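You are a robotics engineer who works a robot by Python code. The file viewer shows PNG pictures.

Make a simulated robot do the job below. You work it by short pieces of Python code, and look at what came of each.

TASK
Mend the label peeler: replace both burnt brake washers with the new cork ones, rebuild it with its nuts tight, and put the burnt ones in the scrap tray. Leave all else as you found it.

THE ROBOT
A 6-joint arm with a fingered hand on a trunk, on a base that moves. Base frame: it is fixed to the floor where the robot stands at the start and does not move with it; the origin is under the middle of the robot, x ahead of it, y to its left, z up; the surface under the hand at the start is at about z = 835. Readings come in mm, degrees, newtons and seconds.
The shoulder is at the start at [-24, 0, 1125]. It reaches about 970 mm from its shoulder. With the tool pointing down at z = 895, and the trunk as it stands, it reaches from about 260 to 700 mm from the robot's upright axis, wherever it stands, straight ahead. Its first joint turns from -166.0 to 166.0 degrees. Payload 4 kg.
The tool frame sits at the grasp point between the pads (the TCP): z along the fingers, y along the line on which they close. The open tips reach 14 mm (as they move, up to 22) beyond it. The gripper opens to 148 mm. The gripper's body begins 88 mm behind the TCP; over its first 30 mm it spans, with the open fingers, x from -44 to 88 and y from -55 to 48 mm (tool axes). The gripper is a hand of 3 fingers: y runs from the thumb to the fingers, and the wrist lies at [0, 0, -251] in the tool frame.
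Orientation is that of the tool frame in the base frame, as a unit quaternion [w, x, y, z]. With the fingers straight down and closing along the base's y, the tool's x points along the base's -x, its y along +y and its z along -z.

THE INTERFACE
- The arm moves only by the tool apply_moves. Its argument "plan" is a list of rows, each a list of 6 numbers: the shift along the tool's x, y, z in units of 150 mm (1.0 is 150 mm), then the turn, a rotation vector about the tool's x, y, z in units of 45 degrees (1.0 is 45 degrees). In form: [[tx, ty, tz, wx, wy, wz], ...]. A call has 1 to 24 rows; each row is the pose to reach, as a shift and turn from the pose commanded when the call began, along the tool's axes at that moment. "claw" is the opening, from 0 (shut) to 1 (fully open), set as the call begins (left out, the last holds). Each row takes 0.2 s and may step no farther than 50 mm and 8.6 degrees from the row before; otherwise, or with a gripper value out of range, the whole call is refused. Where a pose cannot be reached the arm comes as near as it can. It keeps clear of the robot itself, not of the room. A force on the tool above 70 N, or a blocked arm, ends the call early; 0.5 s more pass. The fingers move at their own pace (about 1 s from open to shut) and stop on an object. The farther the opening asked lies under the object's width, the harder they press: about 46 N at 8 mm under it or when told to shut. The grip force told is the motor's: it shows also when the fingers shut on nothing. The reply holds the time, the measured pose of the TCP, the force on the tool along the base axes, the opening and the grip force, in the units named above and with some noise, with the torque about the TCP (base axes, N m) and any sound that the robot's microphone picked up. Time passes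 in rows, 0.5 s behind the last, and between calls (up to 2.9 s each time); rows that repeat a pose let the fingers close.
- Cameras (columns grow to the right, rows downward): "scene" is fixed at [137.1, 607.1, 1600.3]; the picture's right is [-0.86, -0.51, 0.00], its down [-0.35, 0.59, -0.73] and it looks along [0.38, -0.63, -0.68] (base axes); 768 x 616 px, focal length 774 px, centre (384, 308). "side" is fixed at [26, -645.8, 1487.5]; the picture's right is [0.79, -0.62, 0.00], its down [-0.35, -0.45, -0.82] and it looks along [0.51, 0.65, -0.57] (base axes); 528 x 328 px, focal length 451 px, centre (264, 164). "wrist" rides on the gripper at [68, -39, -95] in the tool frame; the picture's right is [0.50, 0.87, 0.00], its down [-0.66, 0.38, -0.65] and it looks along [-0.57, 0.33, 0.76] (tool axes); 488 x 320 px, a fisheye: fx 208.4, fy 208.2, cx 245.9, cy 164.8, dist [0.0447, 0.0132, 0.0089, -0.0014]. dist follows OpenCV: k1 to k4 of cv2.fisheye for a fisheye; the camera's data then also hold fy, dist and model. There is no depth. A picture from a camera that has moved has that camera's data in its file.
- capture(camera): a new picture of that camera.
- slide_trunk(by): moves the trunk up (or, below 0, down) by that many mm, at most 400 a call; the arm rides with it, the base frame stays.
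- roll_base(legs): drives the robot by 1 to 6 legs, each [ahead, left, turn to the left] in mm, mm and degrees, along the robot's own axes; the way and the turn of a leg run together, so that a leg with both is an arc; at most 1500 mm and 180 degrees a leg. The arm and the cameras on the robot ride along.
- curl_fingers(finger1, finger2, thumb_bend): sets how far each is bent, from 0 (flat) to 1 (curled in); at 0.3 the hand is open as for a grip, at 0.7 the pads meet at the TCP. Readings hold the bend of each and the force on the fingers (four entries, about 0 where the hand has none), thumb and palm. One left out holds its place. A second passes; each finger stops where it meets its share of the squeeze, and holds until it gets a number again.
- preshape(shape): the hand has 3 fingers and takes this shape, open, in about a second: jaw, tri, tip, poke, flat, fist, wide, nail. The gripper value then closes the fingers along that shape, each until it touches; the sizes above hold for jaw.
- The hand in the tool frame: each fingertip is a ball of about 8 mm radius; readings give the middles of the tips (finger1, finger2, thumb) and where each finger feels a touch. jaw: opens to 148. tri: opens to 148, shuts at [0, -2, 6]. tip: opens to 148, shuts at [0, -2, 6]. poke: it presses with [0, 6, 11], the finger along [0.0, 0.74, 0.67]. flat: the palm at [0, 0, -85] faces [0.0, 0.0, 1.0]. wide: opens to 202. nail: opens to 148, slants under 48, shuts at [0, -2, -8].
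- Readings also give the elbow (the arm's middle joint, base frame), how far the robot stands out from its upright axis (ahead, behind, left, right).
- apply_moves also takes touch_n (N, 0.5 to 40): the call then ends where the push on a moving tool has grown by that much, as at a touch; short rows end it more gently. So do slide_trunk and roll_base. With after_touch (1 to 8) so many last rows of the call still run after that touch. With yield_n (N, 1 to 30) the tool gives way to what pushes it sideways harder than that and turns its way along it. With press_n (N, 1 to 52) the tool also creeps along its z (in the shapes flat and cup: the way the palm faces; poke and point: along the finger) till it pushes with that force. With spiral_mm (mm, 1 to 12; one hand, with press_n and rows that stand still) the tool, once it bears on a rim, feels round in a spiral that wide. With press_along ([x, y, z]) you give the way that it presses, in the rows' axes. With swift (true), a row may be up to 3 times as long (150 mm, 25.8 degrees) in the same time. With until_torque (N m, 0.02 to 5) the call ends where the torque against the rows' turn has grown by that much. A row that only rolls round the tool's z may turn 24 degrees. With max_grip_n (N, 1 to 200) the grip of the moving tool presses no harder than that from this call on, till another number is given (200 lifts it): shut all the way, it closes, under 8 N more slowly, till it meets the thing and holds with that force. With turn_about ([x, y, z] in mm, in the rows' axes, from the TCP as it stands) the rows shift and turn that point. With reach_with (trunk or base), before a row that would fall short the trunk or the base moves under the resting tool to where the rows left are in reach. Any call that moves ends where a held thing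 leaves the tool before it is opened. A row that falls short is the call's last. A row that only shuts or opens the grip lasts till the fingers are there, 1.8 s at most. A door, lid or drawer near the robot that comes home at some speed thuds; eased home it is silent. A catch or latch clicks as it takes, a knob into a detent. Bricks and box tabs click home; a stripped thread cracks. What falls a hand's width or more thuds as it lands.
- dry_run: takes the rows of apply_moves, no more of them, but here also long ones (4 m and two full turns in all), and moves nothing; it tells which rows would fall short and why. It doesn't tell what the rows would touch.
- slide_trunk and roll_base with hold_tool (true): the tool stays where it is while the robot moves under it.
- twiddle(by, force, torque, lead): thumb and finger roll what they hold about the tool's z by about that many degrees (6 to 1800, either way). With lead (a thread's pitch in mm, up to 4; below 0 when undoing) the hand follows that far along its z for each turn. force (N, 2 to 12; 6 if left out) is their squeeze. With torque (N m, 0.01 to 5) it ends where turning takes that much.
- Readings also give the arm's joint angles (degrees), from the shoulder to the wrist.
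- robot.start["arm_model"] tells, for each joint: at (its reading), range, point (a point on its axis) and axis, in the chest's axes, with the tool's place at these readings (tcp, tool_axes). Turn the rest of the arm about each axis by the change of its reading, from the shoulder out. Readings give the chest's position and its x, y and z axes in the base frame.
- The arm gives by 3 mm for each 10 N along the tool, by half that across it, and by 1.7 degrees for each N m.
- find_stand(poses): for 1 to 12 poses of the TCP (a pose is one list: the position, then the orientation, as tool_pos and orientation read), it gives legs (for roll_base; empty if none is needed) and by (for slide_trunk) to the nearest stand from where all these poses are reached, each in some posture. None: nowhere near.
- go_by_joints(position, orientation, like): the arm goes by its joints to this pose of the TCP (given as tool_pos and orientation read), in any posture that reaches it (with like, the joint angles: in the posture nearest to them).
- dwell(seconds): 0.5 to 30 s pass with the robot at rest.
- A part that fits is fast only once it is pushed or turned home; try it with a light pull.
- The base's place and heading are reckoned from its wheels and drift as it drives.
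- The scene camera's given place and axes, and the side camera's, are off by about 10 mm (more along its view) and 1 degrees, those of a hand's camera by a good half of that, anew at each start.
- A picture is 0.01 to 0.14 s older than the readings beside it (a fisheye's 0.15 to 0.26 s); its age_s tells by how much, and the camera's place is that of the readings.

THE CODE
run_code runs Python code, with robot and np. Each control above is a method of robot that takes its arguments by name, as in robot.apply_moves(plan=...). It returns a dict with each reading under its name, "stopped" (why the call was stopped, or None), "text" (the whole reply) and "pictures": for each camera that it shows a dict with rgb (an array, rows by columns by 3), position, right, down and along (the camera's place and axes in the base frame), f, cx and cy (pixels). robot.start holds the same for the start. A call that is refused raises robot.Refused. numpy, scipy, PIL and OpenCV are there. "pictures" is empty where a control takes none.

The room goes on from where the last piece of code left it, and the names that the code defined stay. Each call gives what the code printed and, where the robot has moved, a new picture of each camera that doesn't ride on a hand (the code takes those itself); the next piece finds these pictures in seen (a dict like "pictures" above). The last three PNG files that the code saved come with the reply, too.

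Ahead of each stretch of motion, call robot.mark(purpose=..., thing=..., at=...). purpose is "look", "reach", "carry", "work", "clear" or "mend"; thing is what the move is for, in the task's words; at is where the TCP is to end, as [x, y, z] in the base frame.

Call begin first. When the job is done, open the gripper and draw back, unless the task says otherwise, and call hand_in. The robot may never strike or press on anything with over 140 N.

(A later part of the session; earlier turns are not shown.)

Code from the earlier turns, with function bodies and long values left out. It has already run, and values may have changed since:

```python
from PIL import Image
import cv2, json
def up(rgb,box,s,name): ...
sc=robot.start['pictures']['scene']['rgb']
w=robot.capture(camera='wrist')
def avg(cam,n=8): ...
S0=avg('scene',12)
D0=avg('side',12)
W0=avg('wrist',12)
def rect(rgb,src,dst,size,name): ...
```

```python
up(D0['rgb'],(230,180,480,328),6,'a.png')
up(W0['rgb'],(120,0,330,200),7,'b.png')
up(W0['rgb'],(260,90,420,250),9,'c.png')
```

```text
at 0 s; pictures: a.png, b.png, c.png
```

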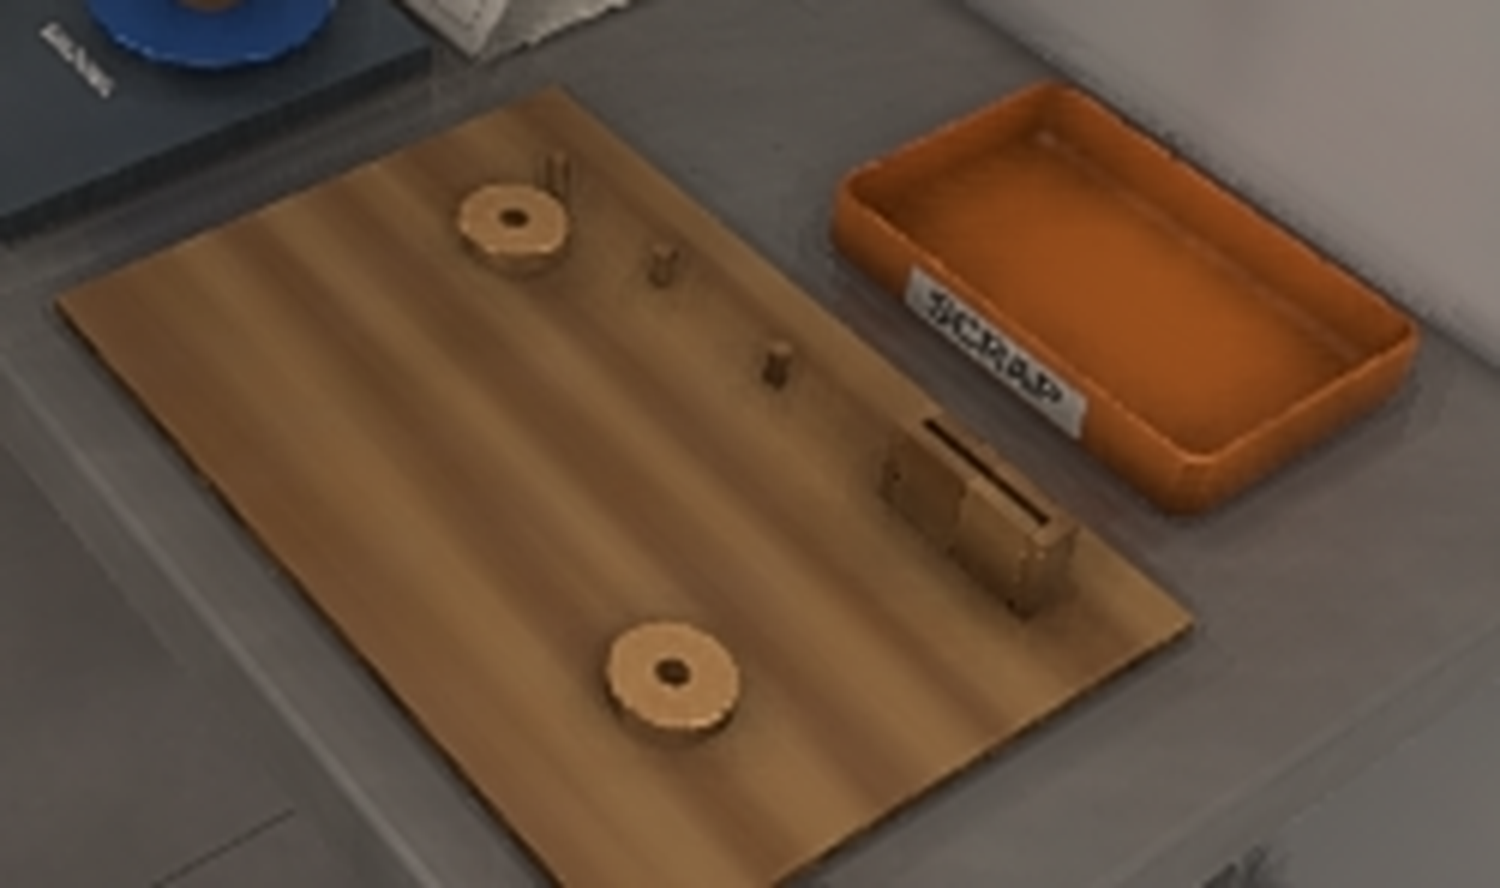

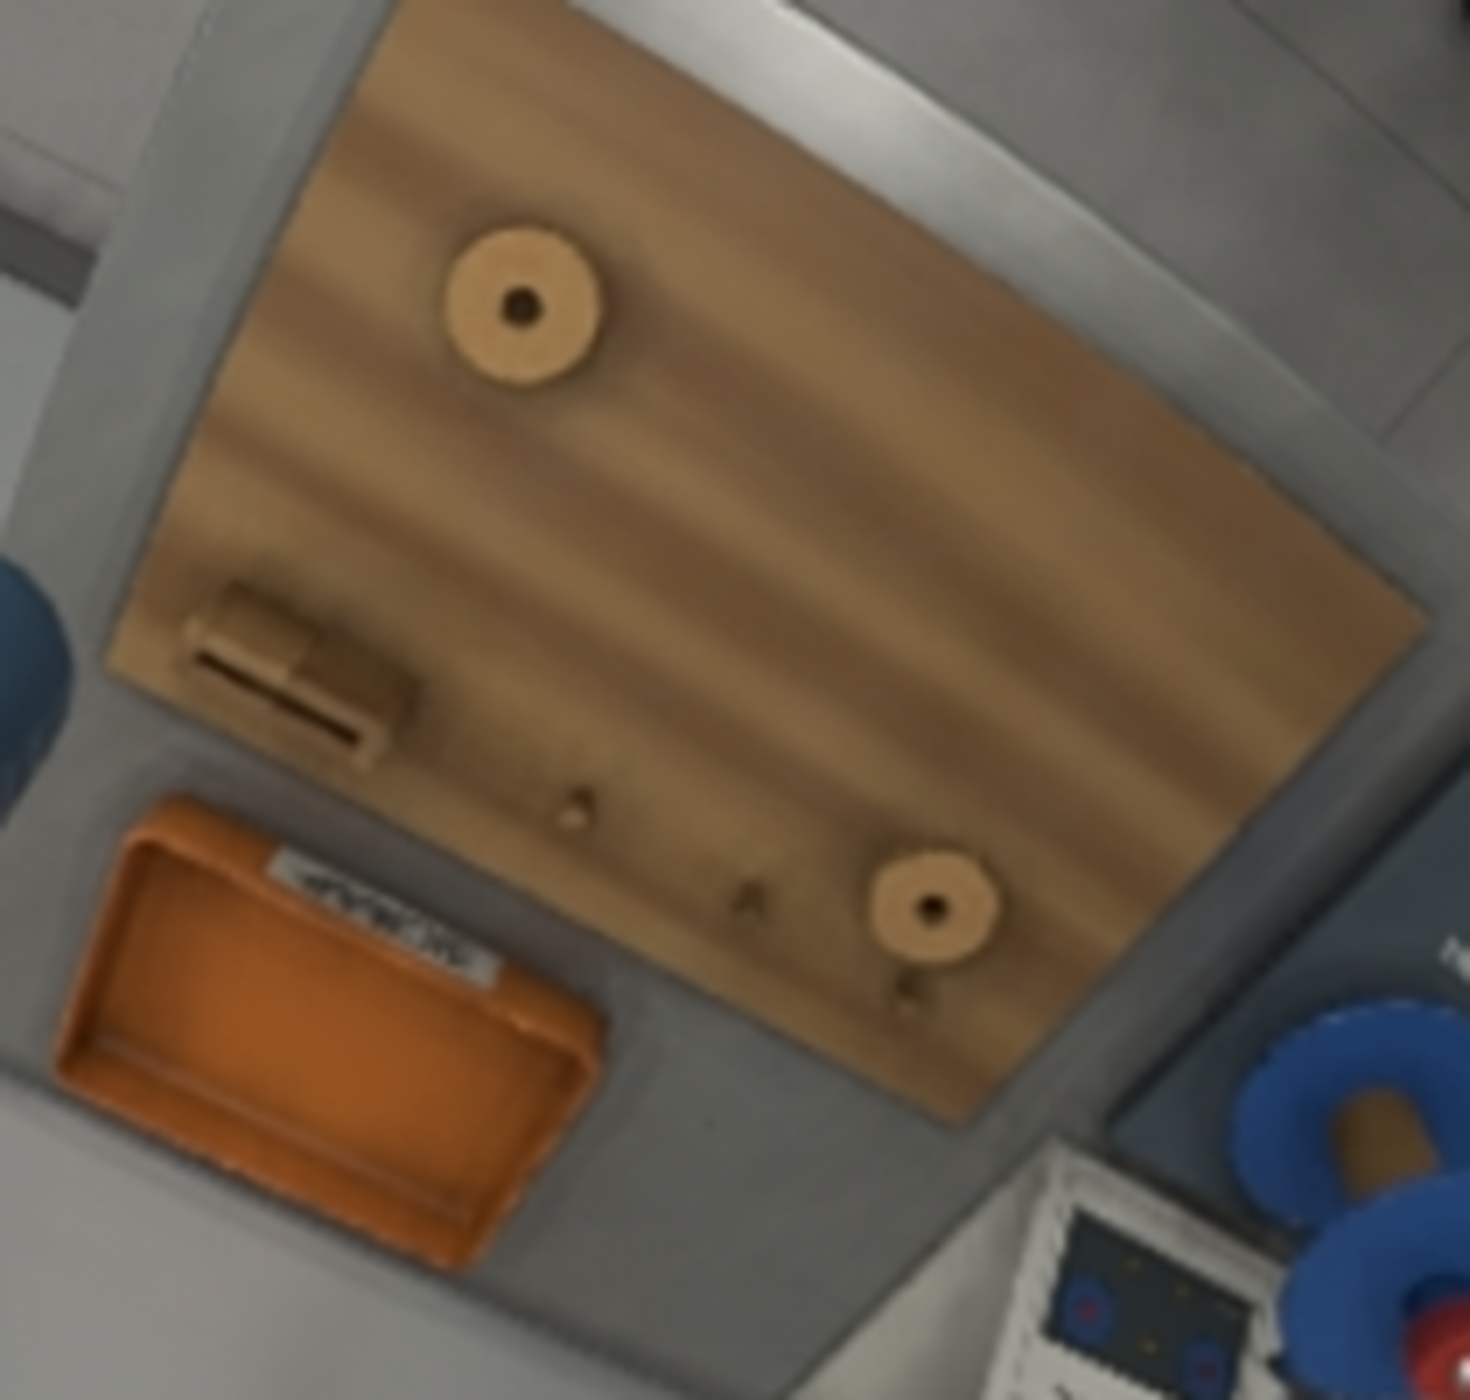

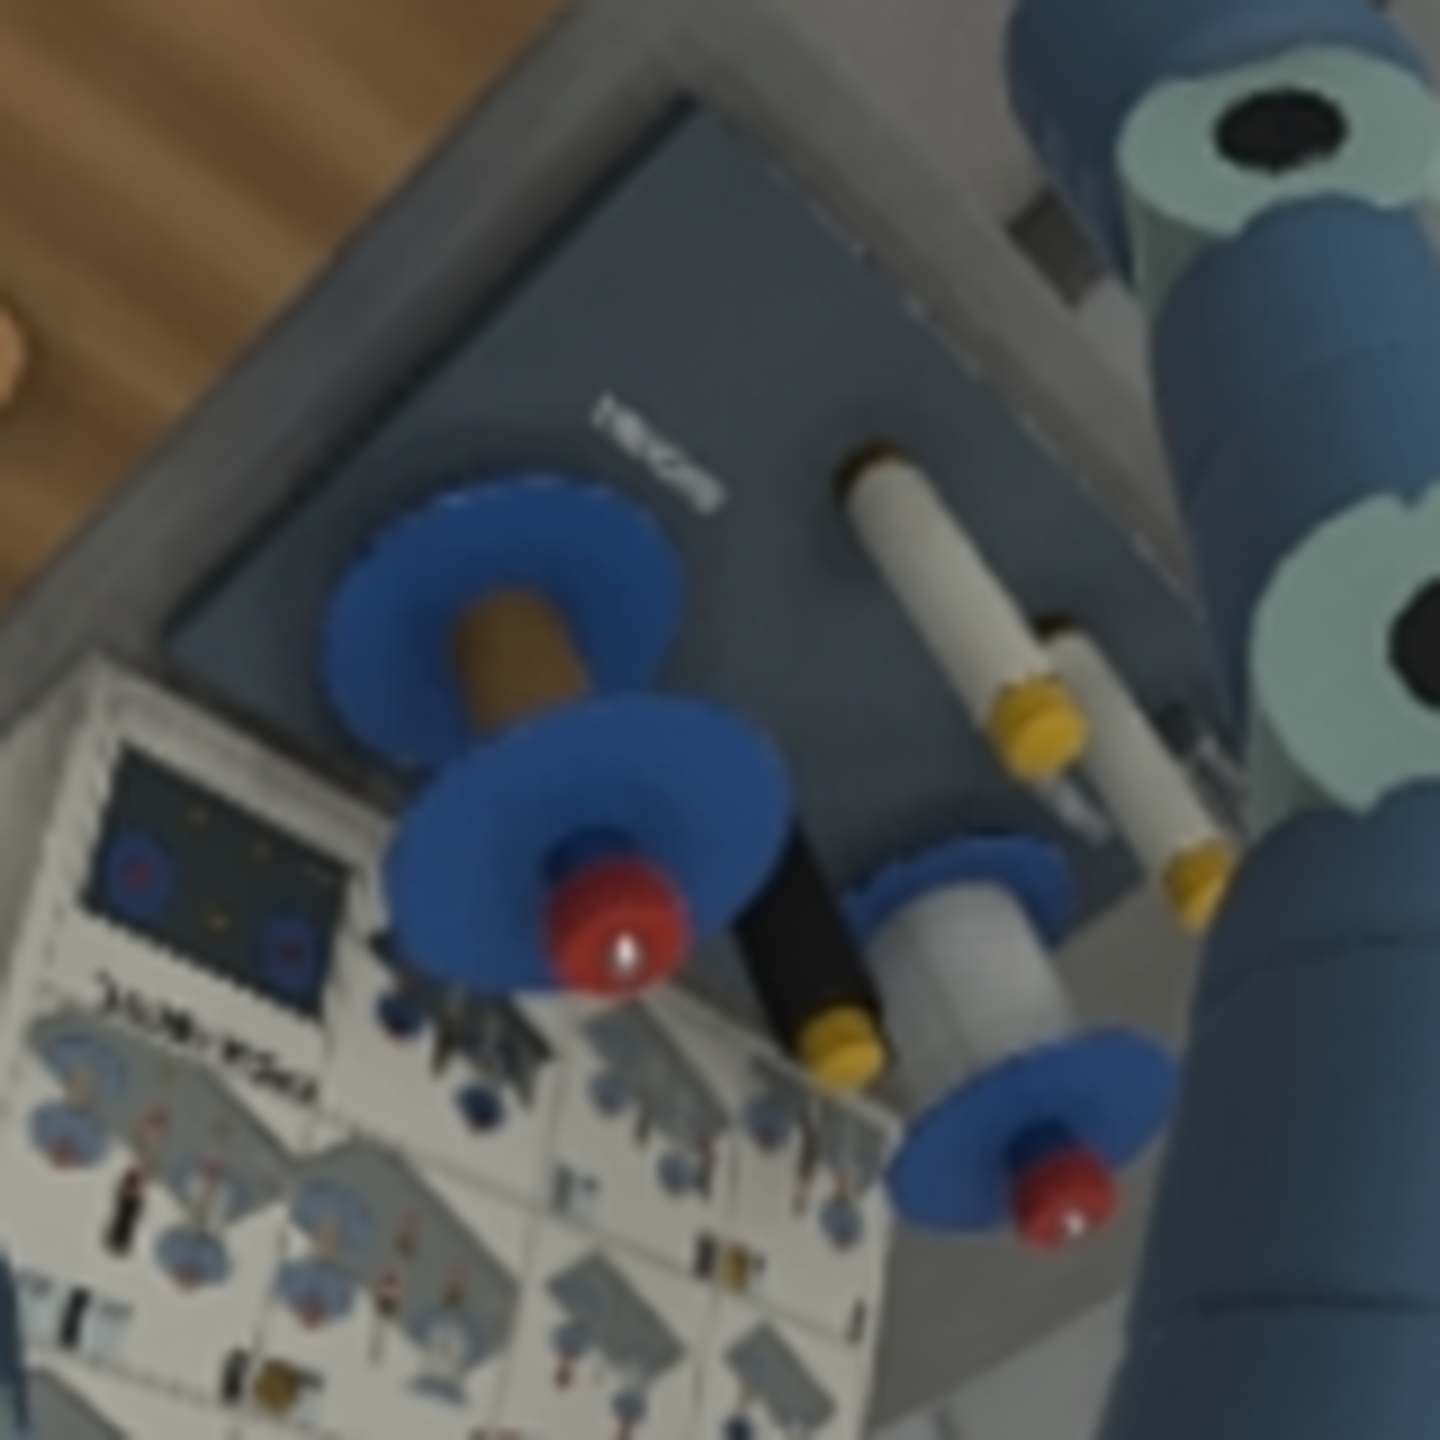

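```python
from scipy.spatial.transform import Rotation as Rot
from scipy.optimize import least_squares
from PIL import ImageDraw
def q2R(q): return Rot.from_quat([q[1],q[2],q[3],q[0]]).as_matrix()
def R2q(R):
    q=Rot.from_matrix(R).as_quat(); return [q[3],q[0],q[1],q[2]]
def camR(p):
    R=np.array([p['right'],p['down'],p['along']],float).T
    u,s,v=np.linalg.svd(R); return u@v
def mk(p,d=np.zeros(6)):
    R=camR(p); c=dict(p); c['R']=R@Rot.from_rotvec(np.radians(d[3:6])).as_matrix(); c['t']=np.array(p['position'])+R@d[:3]; return c
def proj(c,X):
    X=np.atleast_2d(np.array(X,float)); x=(X-c['t'])@c['R']
    if c.get('model')=='fisheye':
        r=np.hypot(x[:,0],x[:,1]); th=np.arctan2(r,x[:,2]); k=c['dist']
        td=th*(1+k[0]*th**2+k[1]*th**4+k[2]*th**6+k[3]*th**8)
        return np.c_[c['cx']+c['f']*td*x[:,0]/r, c['cy']+c['fy']*td*x[:,1]/r]
    return np.c_[c['cx']+c['f']*x[:,0]/x[:,2], c['cy']+c['f']*x[:,1]/x[:,2]]
def ray(c,uv):
    uv=np.atleast_2d(np.array(uv,float))
    if c.get('model')=='fisheye':
        a=(uv[:,0]-c['cx'])/c['f']; b=(uv[:,1]-c['cy'])/c['fy']; td=np.hypot(a,b); th=td.copy(); k=c['dist']
        for _ in range(30): th=td/(1+k[0]*th**2+k[1]*th**4+k[2]*th**6+k[3]*th**8)
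        d=np.c_[np.sin(th)*a/td,np.sin(th)*b/td,np.cos(th)]
    else:
        d=np.c_[(uv[:,0]-c['cx'])/c['f'],(uv[:,1]-c['cy'])/c['f'],np.ones(len(uv))]; d/=np.linalg.norm(d,axis=1)[:,None]
    return d@c['R'].T
def onz(c,uv,z):
    d=ray(c,uv); return c['t']+d*((z-c['t'][2])/d[:,2])[:,None]
def tri(obs):
    A=np.zeros((3,3)); b=np.zeros(3)
    for c,uv in obs:
        d=ray(c,uv)[0]; M=np.eye(3)-np.outer(d,d); A+=M; b+=M@c['t']
    return np.linalg.solve(A,b)
def px(x,y,o,s): return (o[0]+x/s,o[1]+y/s)
Sb=lambda x,y:px(x,y,(90,260),4); Sc=lambda x,y:px(x,y,(270,140),5)
Db=lambda x,y:px(x,y,(150,20),6); Da=lambda x,y:px(x,y,(230,180),6)
Wb=lambda x,y:px(x,y,(120,0),7); Wc=lambda x,y:px(x,y,(260,90),9)
OBS={
'Atop':{'S':Sb(866,104),'D':Db(692,704),'W':Wc(626,958)},
'Btop':{'S':Sb(307,584),'D':Db(407,474),'W':Wc(1074,1226)},
'cork1':{'S':Sc(507,709),'D':Da(513,217),'W':Wb(932,907)},
'cork2':{'S':Sc(1090,489),'D':Da(673,672),'W':Wb(521,306)},
'bd_nl':{'S':Sc(851,1085),'D':Da(56,302),'W':Wb(1430,622)},
'bd_fl':{'D':Da(556,86),'W':Wb(958,1128)},
'bd_fr':{'D':Da(1194,618),'W':Wb(105,665)},
'bd_nr':{'S':Sc(1380,487)},
'cap1':{'S':Sb(1008,384),'D':Db(405,752),'W':Wc(1044,738)},
'cap2':{'S':Sb(781,606),'D':Db(290,640)},
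'cap3':{'S':Sb(605,364),'D':Db(551,618),'W':Wc(846,1060)},
'pl_nr':{'S':Sb(1335,447),'D':Db(483,1180),'W':Wc(698,108)},
'pl_fr':{'D':Db(910,1008),'W':Wc(168,652)},
'pl_nl':{'S':Sb(584,1298),'D':Db(97,745)},
'ch_tr':{'S':(196.6,116.3),'D':Db(1318,332),'W':(706/3,858/3)},
'ch_tl':{'D':Db(706,35),'W':(1037/3,901/3)},
'slot1':{'S':Sc(738,323),'D':Da(926,423),'W':Wb(358,740)},
'slot2':{'S':Sc(829,249),'D':Da(1047,521),'W':Wb(195,657)},
}
C0={'S':mk(S0),'D':mk(D0),'W':mk(W0)}
for k,o in OBS.items():
    if len(o)>1:
        X=tri([(C0[c],uv) for c,uv in o.items()]); print(k,X.round(1),{c:(proj(C0[c],X)[0]-uv).round(1).tolist() for c,uv in o.items()})
def show(c,box,s,name,pts=(),curves=(),gain=1.3):
    im=Image.fromarray(np.clip(c['rgb']*gain,0,255).astype(np.uint8)).crop(box); im=im.resize((int(im.width*s),int(im.height*s)),Image.BICUBIC); d=ImageDraw.Draw(im)
    for X in pts:
        u=(proj(c,X)[0]-box[:2])*s; d.line([u[0]-6,u[1],u[0]+6,u[1]],fill=(0,255,0)); d.line([u[0],u[1]-6,u[0],u[1]+6],fill=(0,255,0))
    for cv in curves:
        u=(proj(c,cv)-box[:2])*s
        for a in u: d.ellipse([a[0]-1,a[1]-1,a[0]+1,a[1]+1],fill=(0,255,0))
    if name: im.save(name)
    return im
st=robot.start; Rt=q2R(st['orientation']); tips=[np.array(st['tool_pos'])+Rt@np.array(t) for t in st['fingertips']]
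show(C0['S'],(400,0,570,150),7,'a.png',tips); show(C0['D'],(230,70,370,180),8,'b.png',tips); show(C0['W'],(0,0,488,320),3,'c.png',tips)
```

```text
Atop [572.9  49.2 967.1] {'S': [6.1, 7.6], 'D': [-0.1, -6.1], 'W': [-4.2, -1.1]}
Btop [589.3 278.  971.3] {'S': [6.9, 5.6], 'D': [-1.7, -6.1], 'W': [-4.3, -2.0]}
cork1 [ 585.6 -123.3  836.6] {'S': [6.3, 7.4], 'D': [2.6, -4.1], 'W': [-1.6, 1.1]}
cork2 [ 478.2 -310.8  839. ] {'S': [9.5, 5.8], 'D': [4.8, -3.4], 'W': [0.1, 4.4]}
bd_nl [427.3 -48.8 831.4] {'S': [9.2, 6.8], 'D': [0.6, -4.5], 'W': [-4.4, 2.1]}
bd_fl [690.1 -39.  783.4] {'D': [1.0, -0.3], 'W': [0.8, -0.5]}
bd_fr [ 621.2 -392.6  833. ] {'D': [3.4, -2.3], 'W': [2.3, -2.6]}
cap1 [479.7 109.6 950.3] {'S': [8.6, 7.0], 'D': [-0.9, -5.5], 'W': [-5.3, 0.1]}
cap2 [495.7 204.7 943. ] {'S': [5.4, 6.1], 'D': [2.6, -2.5]}
cap3 [585.9 162.9 949.5] {'S': [6.6, 6.8], 'D': [-0.8, -5.6], 'W': [-4.1, -1.1]}
pl_nr [431.7  -8.  839.2] {'S': [8.6, 6.3], 'D': [0.1, -4.3], 'W': [-4.4, 1.7]}
pl_fr [671.9  23.3 773.2] {'D': [-0.3, 0.0], 'W': [-0.2, 0.1]}
pl_nl [467.7 348.5 830.1] {'S': [4.4, 4.6], 'D': [1.9, -1.5]}
ch_tr [ 804.   -41.3 1091.2] {'S': [3.2, 4.8], 'D': [1.6, -7.9], 'W': [-0.8, -4.8]}
ch_tl [ 685.6  183.8 1151.8] {'D': [0.0, -0.0], 'W': [0.0, -0.0]}
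slot1 [ 604.9 -302.   859.9] {'S': [7.2, 6.6], 'D': [5.8, -3.9], 'W': [1.4, 2.2]}
slot2 [ 599.6 -354.3  861.7] {'S': [7.1, 5.4], 'D': [6.4, -3.7], 'W': [2.4, 2.1]}
at 0 s; pictures: a.png, b.png, c.png
```

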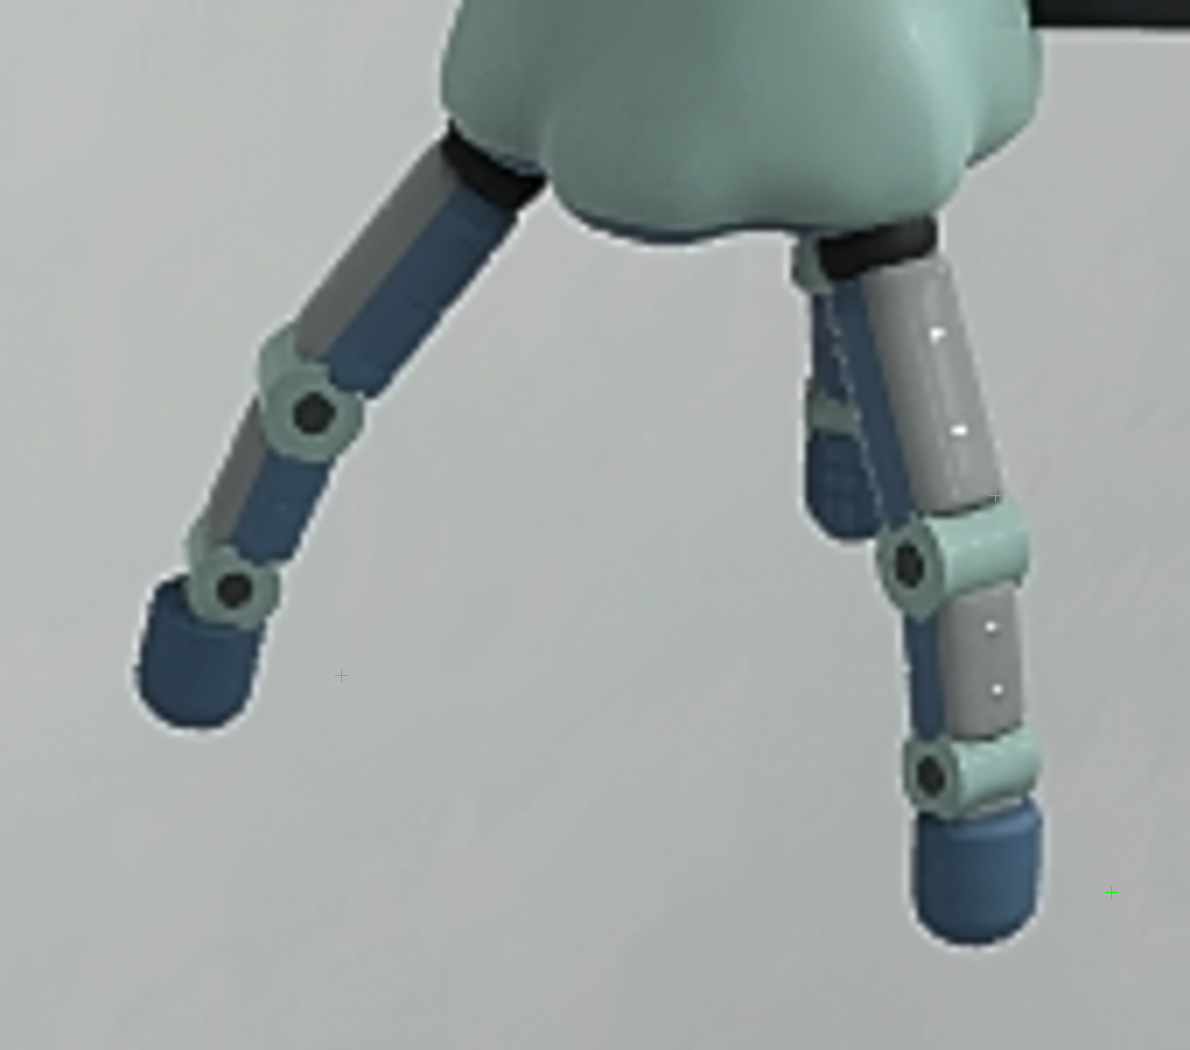

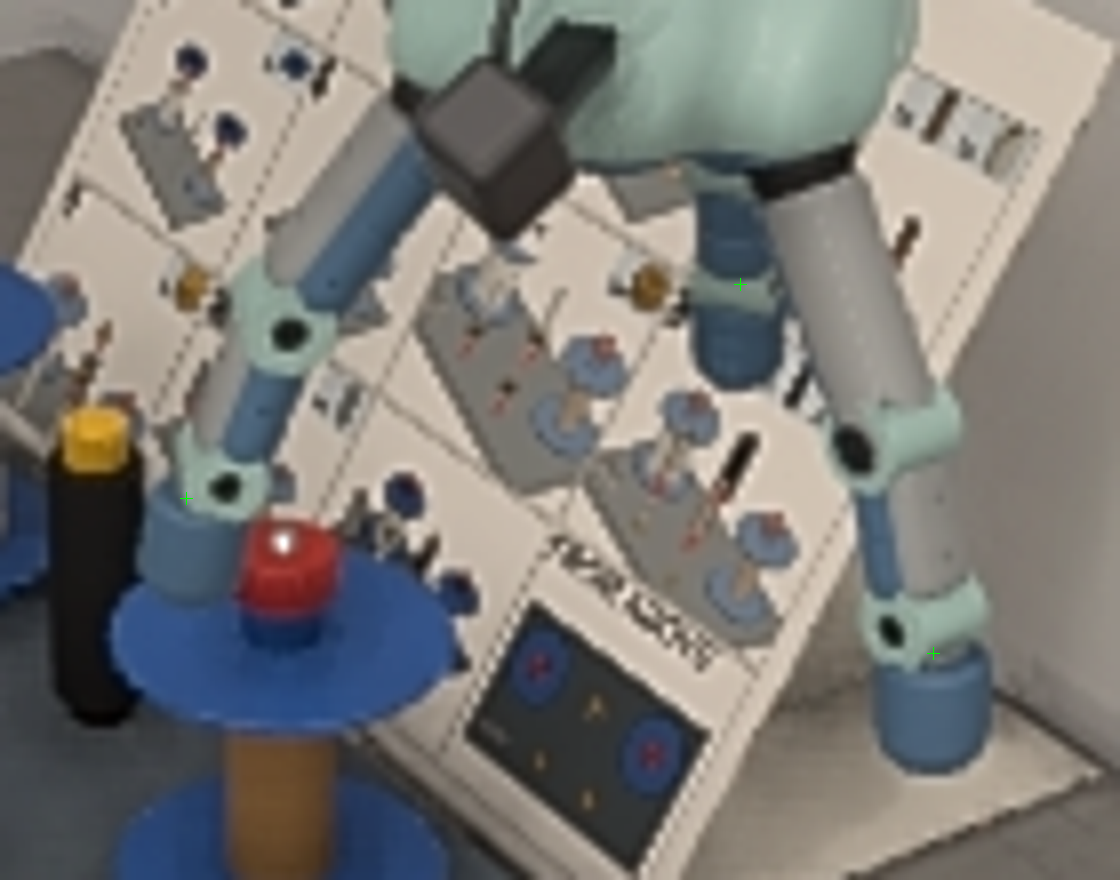

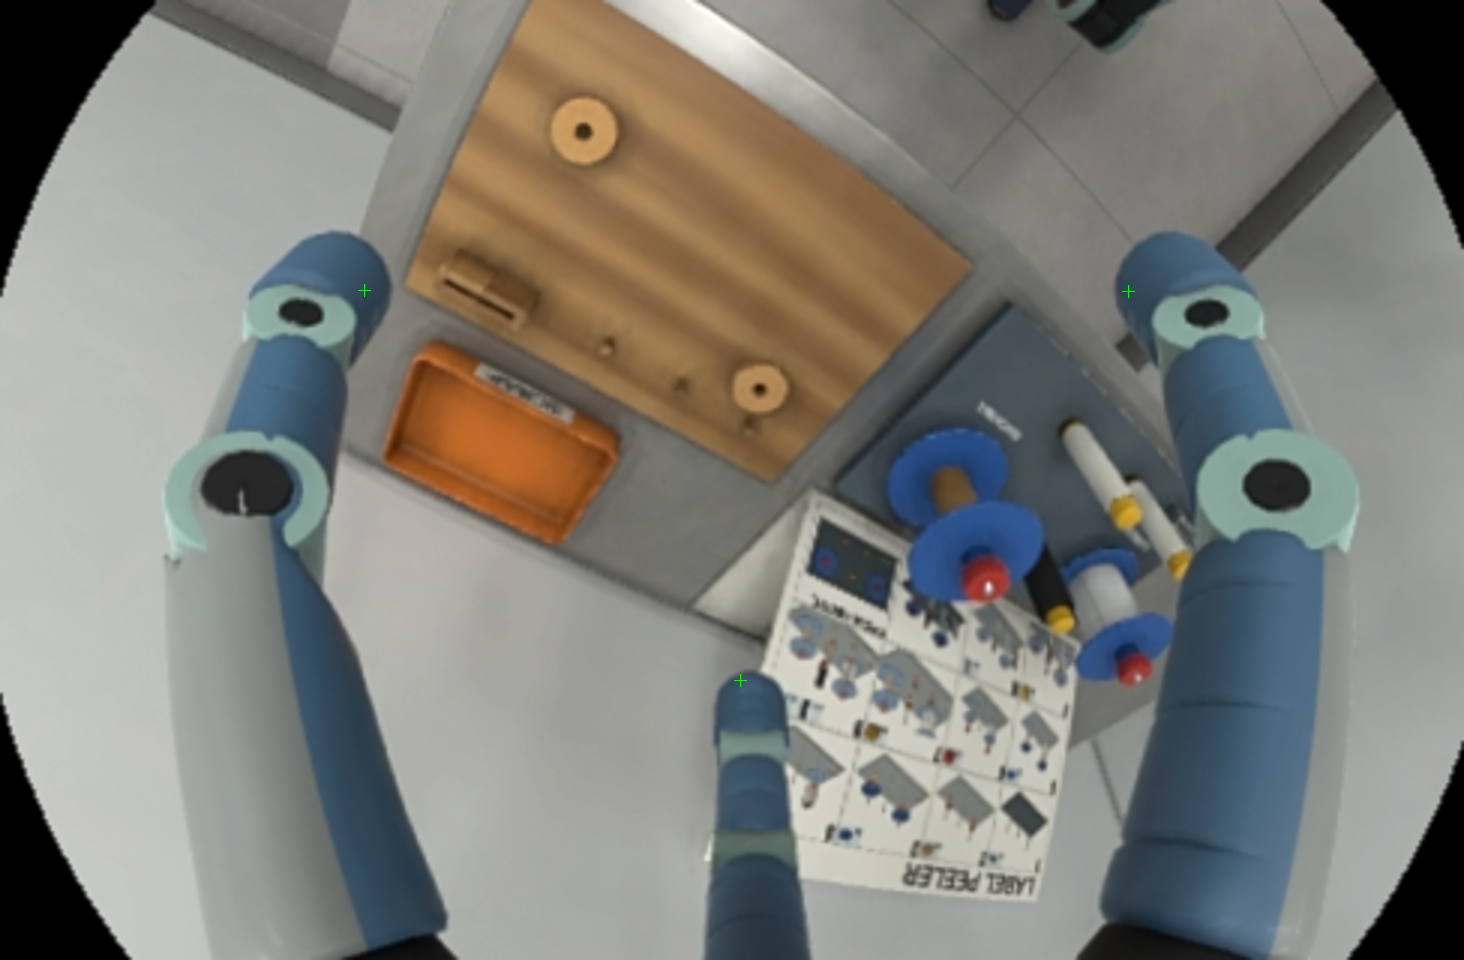

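```python
KN=[('S',tips[1],px(198,672,(400,0),7)),('S',tips[0],px(977,884,(400,0),7)),('S',tips[2],px(853,492,(400,0),7)),
    ('D',tips[0],px(192,555,(230,70),8)),('D',tips[1],px(738,342,(230,70),8)),('D',tips[2],px(932,715,(230,70),8)),
    ('W',tips[2],(338/3,286/3)),('W',tips[0],(1168/3,286/3)),('W',tips[1],(751/3,701/3))]
names=[k for k,o in OBS.items() if len(o)>1]
P0={'S':S0,'D':D0,'W':W0}
X0=np.array([tri([(C0[c],uv) for c,uv in OBS[k].items()]) for k in names])
def res(x):
    C={c:mk(P0[c],x[6*i:6*i+6]) for i,c in enumerate('SDW')}; X=dict(zip(names,x[18:].reshape(-1,3))); r=[]
    for k in names:
        for c,uv in OBS[k].items(): r+=list((proj(C[c],X[k])[0]-uv)/(0.5 if k[:2] not in('ch','pl') else 1))
    for c,T,uv in KN: r+=list((proj(C[c],T)[0]-uv)/(1.0 if c!='W' else 3))
    r+=list(x[0:6]/[7,7,14,.8,.8,.8])+list(x[6:12]/[7,7,14,.8,.8,.8])+list(x[12:18]/[4,4,7,.5,.5,.5])
    r+=[(X['bd_nl'][2]-X['bd_fl'][2])/.3,(X['bd_nl'][2]-X['bd_fr'][2])/.3,(X['cork1'][2]-X['cork2'][2])/.3,(X['Atop'][2]-X['Btop'][2])/.3,(X['cap1'][2]-X['cap2'][2])/.3,(X['cap1'][2]-X['cap3'][2])/.3,(X['pl_nr'][2]-X['pl_fr'][2])/.3,(X['pl_nr'][2]-X['pl_nl'][2])/.3,(X['ch_tr'][2]-X['ch_tl'][2])/.5]
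    return np.array(r)
sol=least_squares(res,np.r_[np.zeros(18),X0.ravel()],loss='soft_l1'); x=sol.x
print(x[:18].reshape(3,6).round(2),sol.cost)
CAL={c:x[6*i:6*i+6] for i,c in enumerate('SDW')}
C={c:mk(P0[c],CAL[c]) for c in 'SDW'}; X=dict(zip(names,x[18:].reshape(-1,3)))
for k in names: print(k,X[k].round(1),{c:(proj(C[c],X[k])[0]-uv).round(1).tolist() for c,uv in OBS[k].items()})
for c,T,uv in KN: print(c,(proj(C[c],T)[0]-uv).round(1))
up(np.clip(S0['rgb']*1.5,0,255).astype(np.uint8),(255,265,375,395),11,'a.png')
up(np.clip(S0['rgb']*1.5,0,255).astype(np.uint8),(115,380,245,520),10,'b.png')
```

```text
[[ 7.05 -0.19  7.93  0.11  0.93  0.63]
 [-1.07 -4.73 -8.5   0.47  0.04 -0.46]
 [-1.21 -1.66 10.34  0.44 -0.24  0.42]] 10.08623145287651
Atop [561.8  35.8 977.9] {'S': [0.1, 0.0], 'D': [0.1, -0.2], 'W': [0.1, 0.1]}
Btop [581.8 262.8 977.9] {'S': [-0.1, -0.0], 'D': [-0.1, 0.1], 'W': [-0.1, -0.5]}
cork1 [ 570.7 -131.5  854.8] {'S': [0.1, -0.1], 'D': [0.1, 0.1], 'W': [0.2, 0.3]}
cork2 [ 466.7 -311.3  854.8] {'S': [-0.1, 0.1], 'D': [-0.0, -0.0], 'W': [-0.1, -0.1]}
bd_nl [420.3 -56.2 844.2] {'S': [-0.0, -0.0], 'D': [-0.4, -0.5], 'W': [-0.5, -0.2]}
bd_fl [647.  -75.6 844.2] {'D': [0.0, -0.0], 'W': [0.0, -0.0]}
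bd_fr [ 617.7 -389.7  844.3] {'D': [0.1, 0.1], 'W': [0.2, 0.0]}
cap1 [473.2  97.9 958.9] {'S': [0.1, 0.0], 'D': [0.0, -0.1], 'W': [-0.0, 0.3]}
cap2 [482.3 196.1 959. ] {'S': [-0.0, 0.1], 'D': [0.1, 0.3]}
cap3 [576.6 148.4 958.9] {'S': [0.0, -0.0], 'D': [0.0, 0.2], 'W': [0.1, 0.4]}
pl_nr [424.9 -16.3 850.6] {'S': [-0.3, -0.0], 'D': [-0.5, 0.1], 'W': [-0.3, -0.3]}
pl_fr [619.5 -31.7 850.6] {'D': [-0.1, -0.6], 'W': [-0.2, -0.4]}
pl_nl [454.7 337.9 850.6] {'S': [-0.1, -0.2], 'D': [-0.5, 0.1]}
ch_tr [ 782.2  -54.9 1099.9] {'S': [-0.0, -0.0], 'D': [0.0, 0.3], 'W': [0.1, 0.3]}
ch_tl [ 821.8  361.5 1099.9] {'D': [-0.2, -0.1], 'W': [-0.3, -0.2]}
slot1 [ 586.6 -303.3  879.4] {'S': [0.3, 0.3], 'D': [0.3, -0.2], 'W': [-0.0, 0.1]}
slot2 [ 581.2 -353.6  880.6] {'S': [-0.4, -0.3], 'D': [-0.0, 0.0], 'W': [0.1, -0.6]}
S [0.3 0.1]
S [-0.6  0.1]
S [ 0.3 -0.5]
D [-0.  0.]
D [0.3 0.5]
D [-0.5  0.1]
W [0.2 0.8]
W [ 0.2 -0.2]
W [-0.8  0.1]
at 0 s; pictures: a.png, b.png
```

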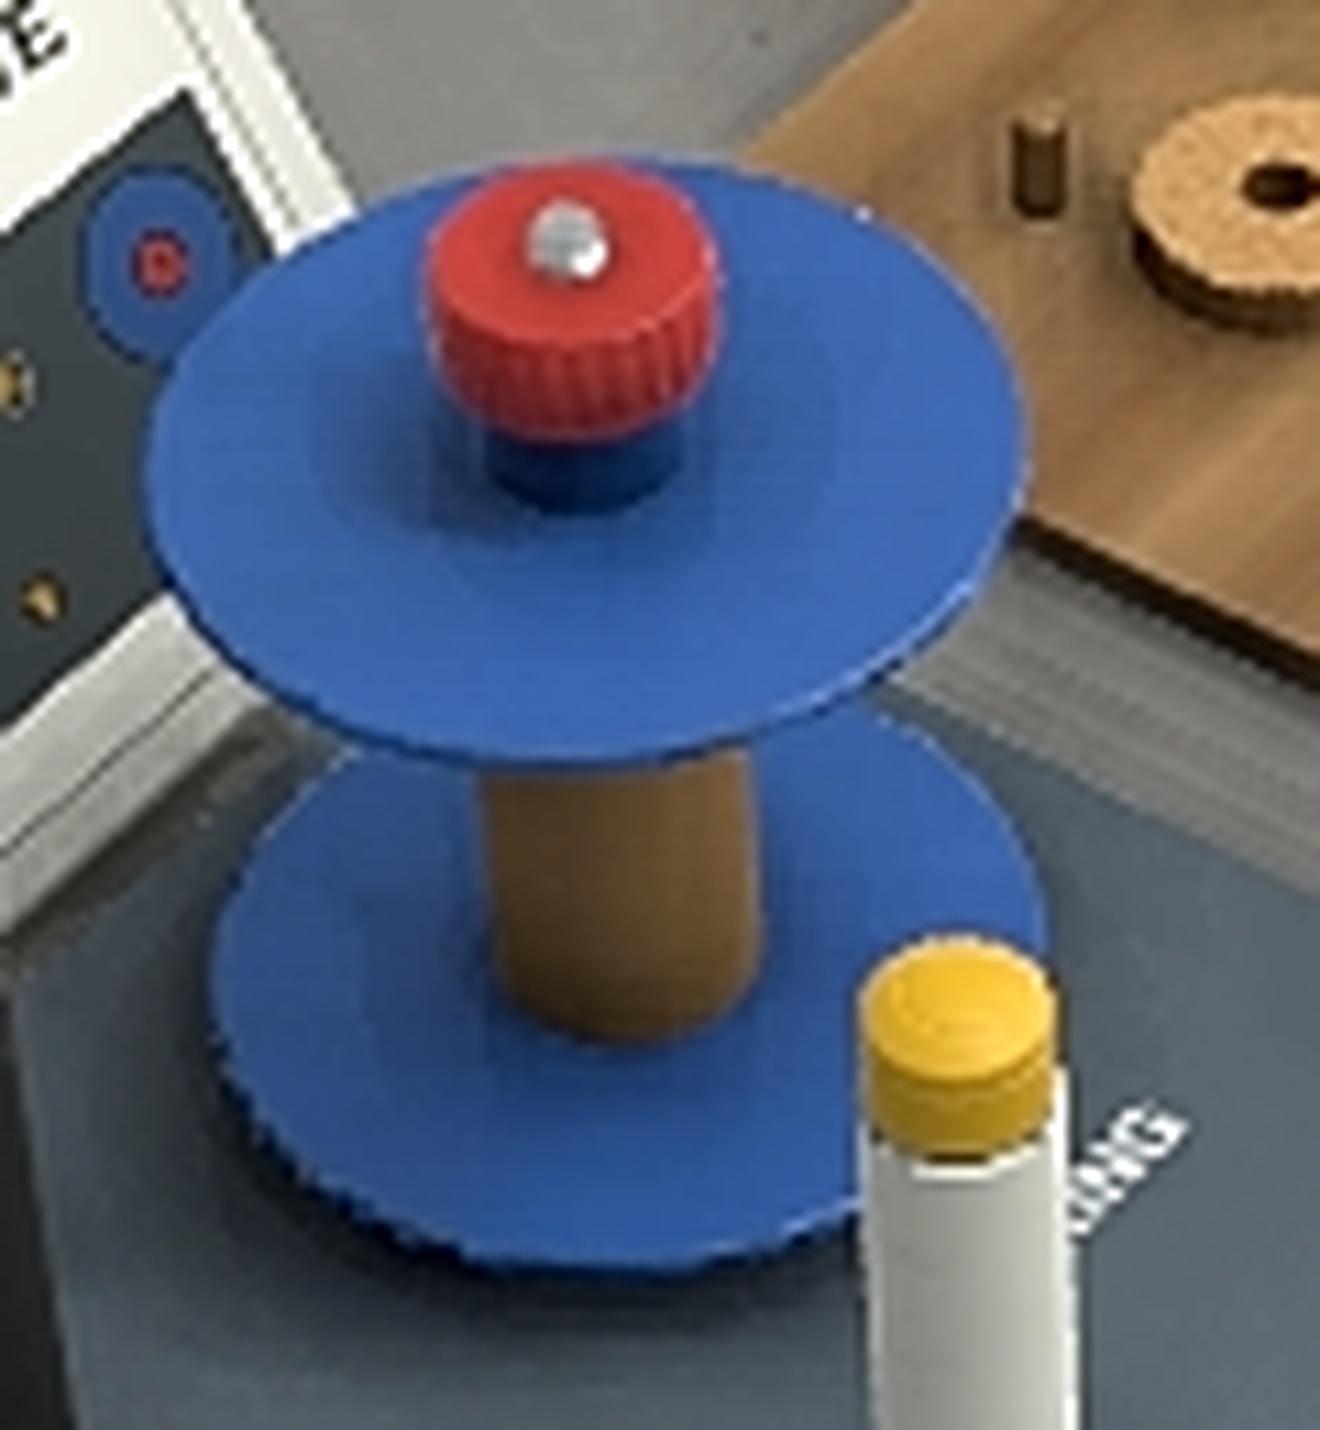

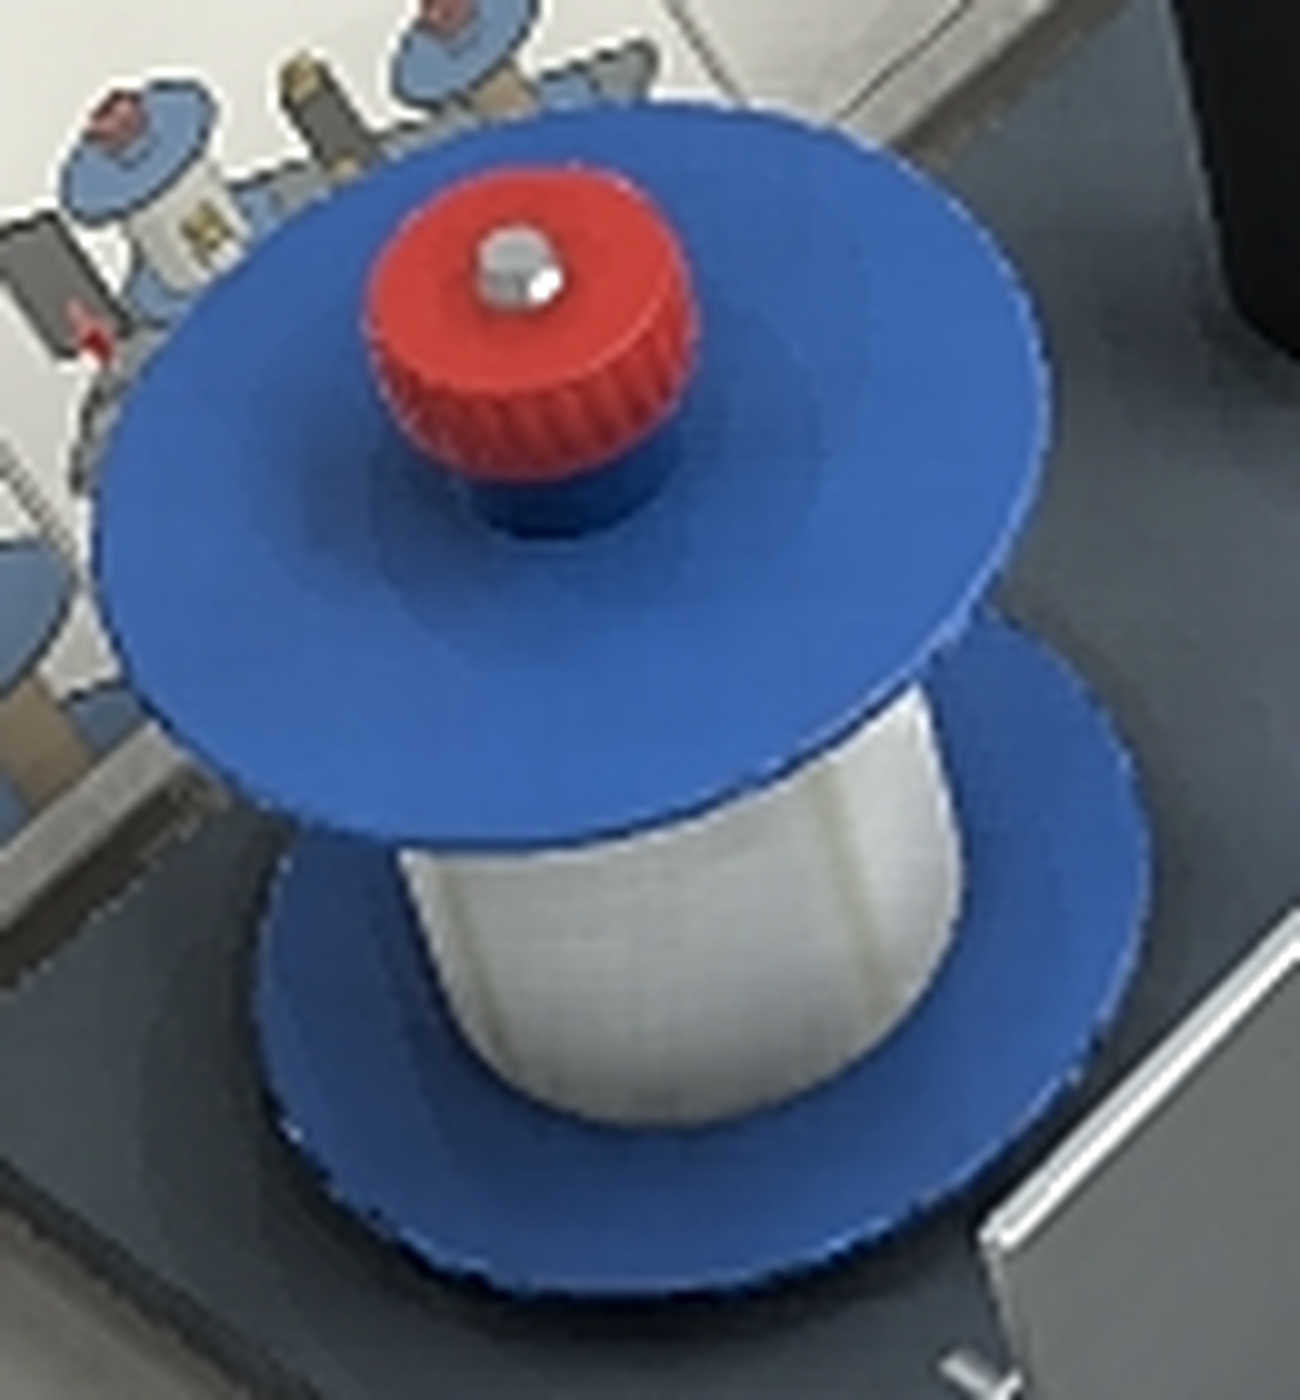

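```python
def circ(cx,cy,z,r,n=60):
    a=np.linspace(0,2*np.pi,n,endpoint=False); return np.c_[cx+r*np.cos(a),cy+r*np.sin(a),np.full(n,z)]
def fitzr(c,uvs,cxy,z0,r0,fixr=False):
    def f(v):
        P=onz(c,uvs,v[0]); return np.r_[np.hypot(P[:,0]-cxy[0],P[:,1]-cxy[1])-v[1],(v[1]-r0)*(100 if fixr else 0)]
    s=least_squares(f,[z0,r0]); return s.x.round(1),np.abs(s.fun).max().round(2)
a=lambda L:[px(x,y,(255,265),11) for x,y in L]; b=lambda L:[px(x,y,(115,380),10) for x,y in L]
A=X['Atop'][:2]; B=X['Btop'][:2]
print('A upflange',fitzr(C['S'],a([(146,480),(1028,430),(580,752),(300,235),(860,213),(900,652),(260,670)]),A,945,45))
print('A loflange',fitzr(C['S'],a([(212,975),(620,1252),(1046,920),(925,735),(300,790),(330,1190)]),A,865,45))
print('A nut top',fitzr(C['S'],a([(427,260),(716,245),(570,160),(575,340)]),A,975,14))
print('A nut bot',fitzr(C['S'],a([(570,442),(460,395),(690,385)]),A,960,14.5,True))
print('A hub bot',fitzr(C['S'],a([(483,450),(585,515),(686,440)]),A,945,10))
print('A core bot',fitzr(C['S'],a([(494,960),(630,1048),(762,935)]),A,865,14))
print('B upflange',fitzr(C['S'],b([(92,530),(1050,410),(660,100),(480,838),(850,722),(300,200),(900,165)]),B,945,45))
print('B loflange',fitzr(C['S'],b([(253,990),(1150,870),(630,1280),(1020,630),(950,1185),(350,1195)]),B,865,45))
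print('B nut top',fitzr(C['S'],b([(367,300),(686,260),(545,165),(510,390)]),B,975,14))
print('B roll bot',fitzr(C['S'],b([(445,985),(660,1128),(963,880),(880,1045)]),B,865,26))
print('cork',fitzr(C['S'],[Sc(439,712),Sc(577,710),Sc(507,666),Sc(507,758)],X['cork1'][:2],854,19))
print('cork hole',fitzr(C['S'],[Sc(488,709),Sc(526,709),Sc(507,697),Sc(507,721)],X['cork1'][:2],854,5))
print('cork bot',fitzr(C['S'],[Sc(507,782)],X['cork1'][:2],844,20,True))
print('board corner',onz(C['S'],[Sc(1380,487)],844.2))
print('pegs',onz(C['S'],[Sc(397,717),Sc(514,611),Sc(627,511)],844.2))
print('tray rim',[tri([(C['S'],s),(C['D'],d)]).round(0) for s,d in ((Sc(350,452),Da(840,187)),(Sc(72,330),Da(1050,82)),(Sc(375,104),Da(1418,330)),(Sc(646,208),Da(1198,460)))])
print('peel plate top',[tri([(C['S'],s),(C['D'],d)]).round(0) for s,d in ((Sb(497,975),Db(153,555)),(Sb(635,840),Db(202,605)))])
print('chart bottom',onz(C['S'],[(60,520)],838),onz(C['D'],[Db(957,1017)],838))
print('table corners',onz(C['S'],[Sc(1520,468),Sc(420,45),(248,615)],838))
for z in (835,838,841): print(z,onz(C['S'],[Sc(420,45)],z),onz(C['D'],[(511,264)],z))
```

```text
A upflange (array([946.2,  49.3]), np.float64(0.62))
A loflange (array([864.8,  49.2]), np.float64(1.02))
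A nut top (array([975.2,  15.4]), np.float64(0.69))
A nut bot (array([960.1,  14.5]), np.float64(0.6))
A hub bot (array([945.9,  11.4]), np.float64(0.19))
A core bot (array([864.3,  15.9]), np.float64(0.17))
B upflange (array([946.4,  49.4]), np.float64(0.96))
B loflange (array([864.9,  49.2]), np.float64(0.79))
B nut top (array([975.1,  15.6]), np.float64(1.08))
B roll bot (array([864.5,  28.9]), np.float64(0.3))
cork (array([853.7,  20.2]), np.float64(0.26))
cork hole (array([854.7,   5.4]), np.float64(0.28))
cork bot (array([844.1,  20. ]), np.float64(0.0))
board corner [[ 392.62222035 -371.37808051  844.2       ]]
pegs [[ 603.23129303 -122.39822316  844.2       ]
 [ 598.16343492 -181.77538022  844.2       ]
 [ 592.37018444 -241.73745584  844.2       ]]
tray rim [array([ 667., -200.,  866.]), array([ 777., -207.,  868.]), array([ 764., -369.,  868.]), array([ 652., -361.,  868.])]
peel plate top [array([483., 316., 947.]), array([479., 267., 945.])]
chart bottom [[675.38933927 370.28785551 838.        ]] [[640.75689393 -37.26120455 838.        ]]
table corners [[ 359.53001107 -411.18430231  838.        ]
 [ 796.97105488 -451.98170756  838.        ]
 [ 429.30882847  353.57217147  838.        ]]
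835 [[ 799.59799376 -456.14427255  835.        ]] [[ 796.73352622 -455.57606213  835.        ]]
838 [[ 796.97105488 -451.98170756  838.        ]] [[ 793.22077189 -456.45152782  838.        ]]
841 [[ 794.34411601 -447.81914257  841.        ]] [[ 789.70801756 -457.32699352  841.        ]]
at 0 s; pictures: none, as the robot has not moved
```

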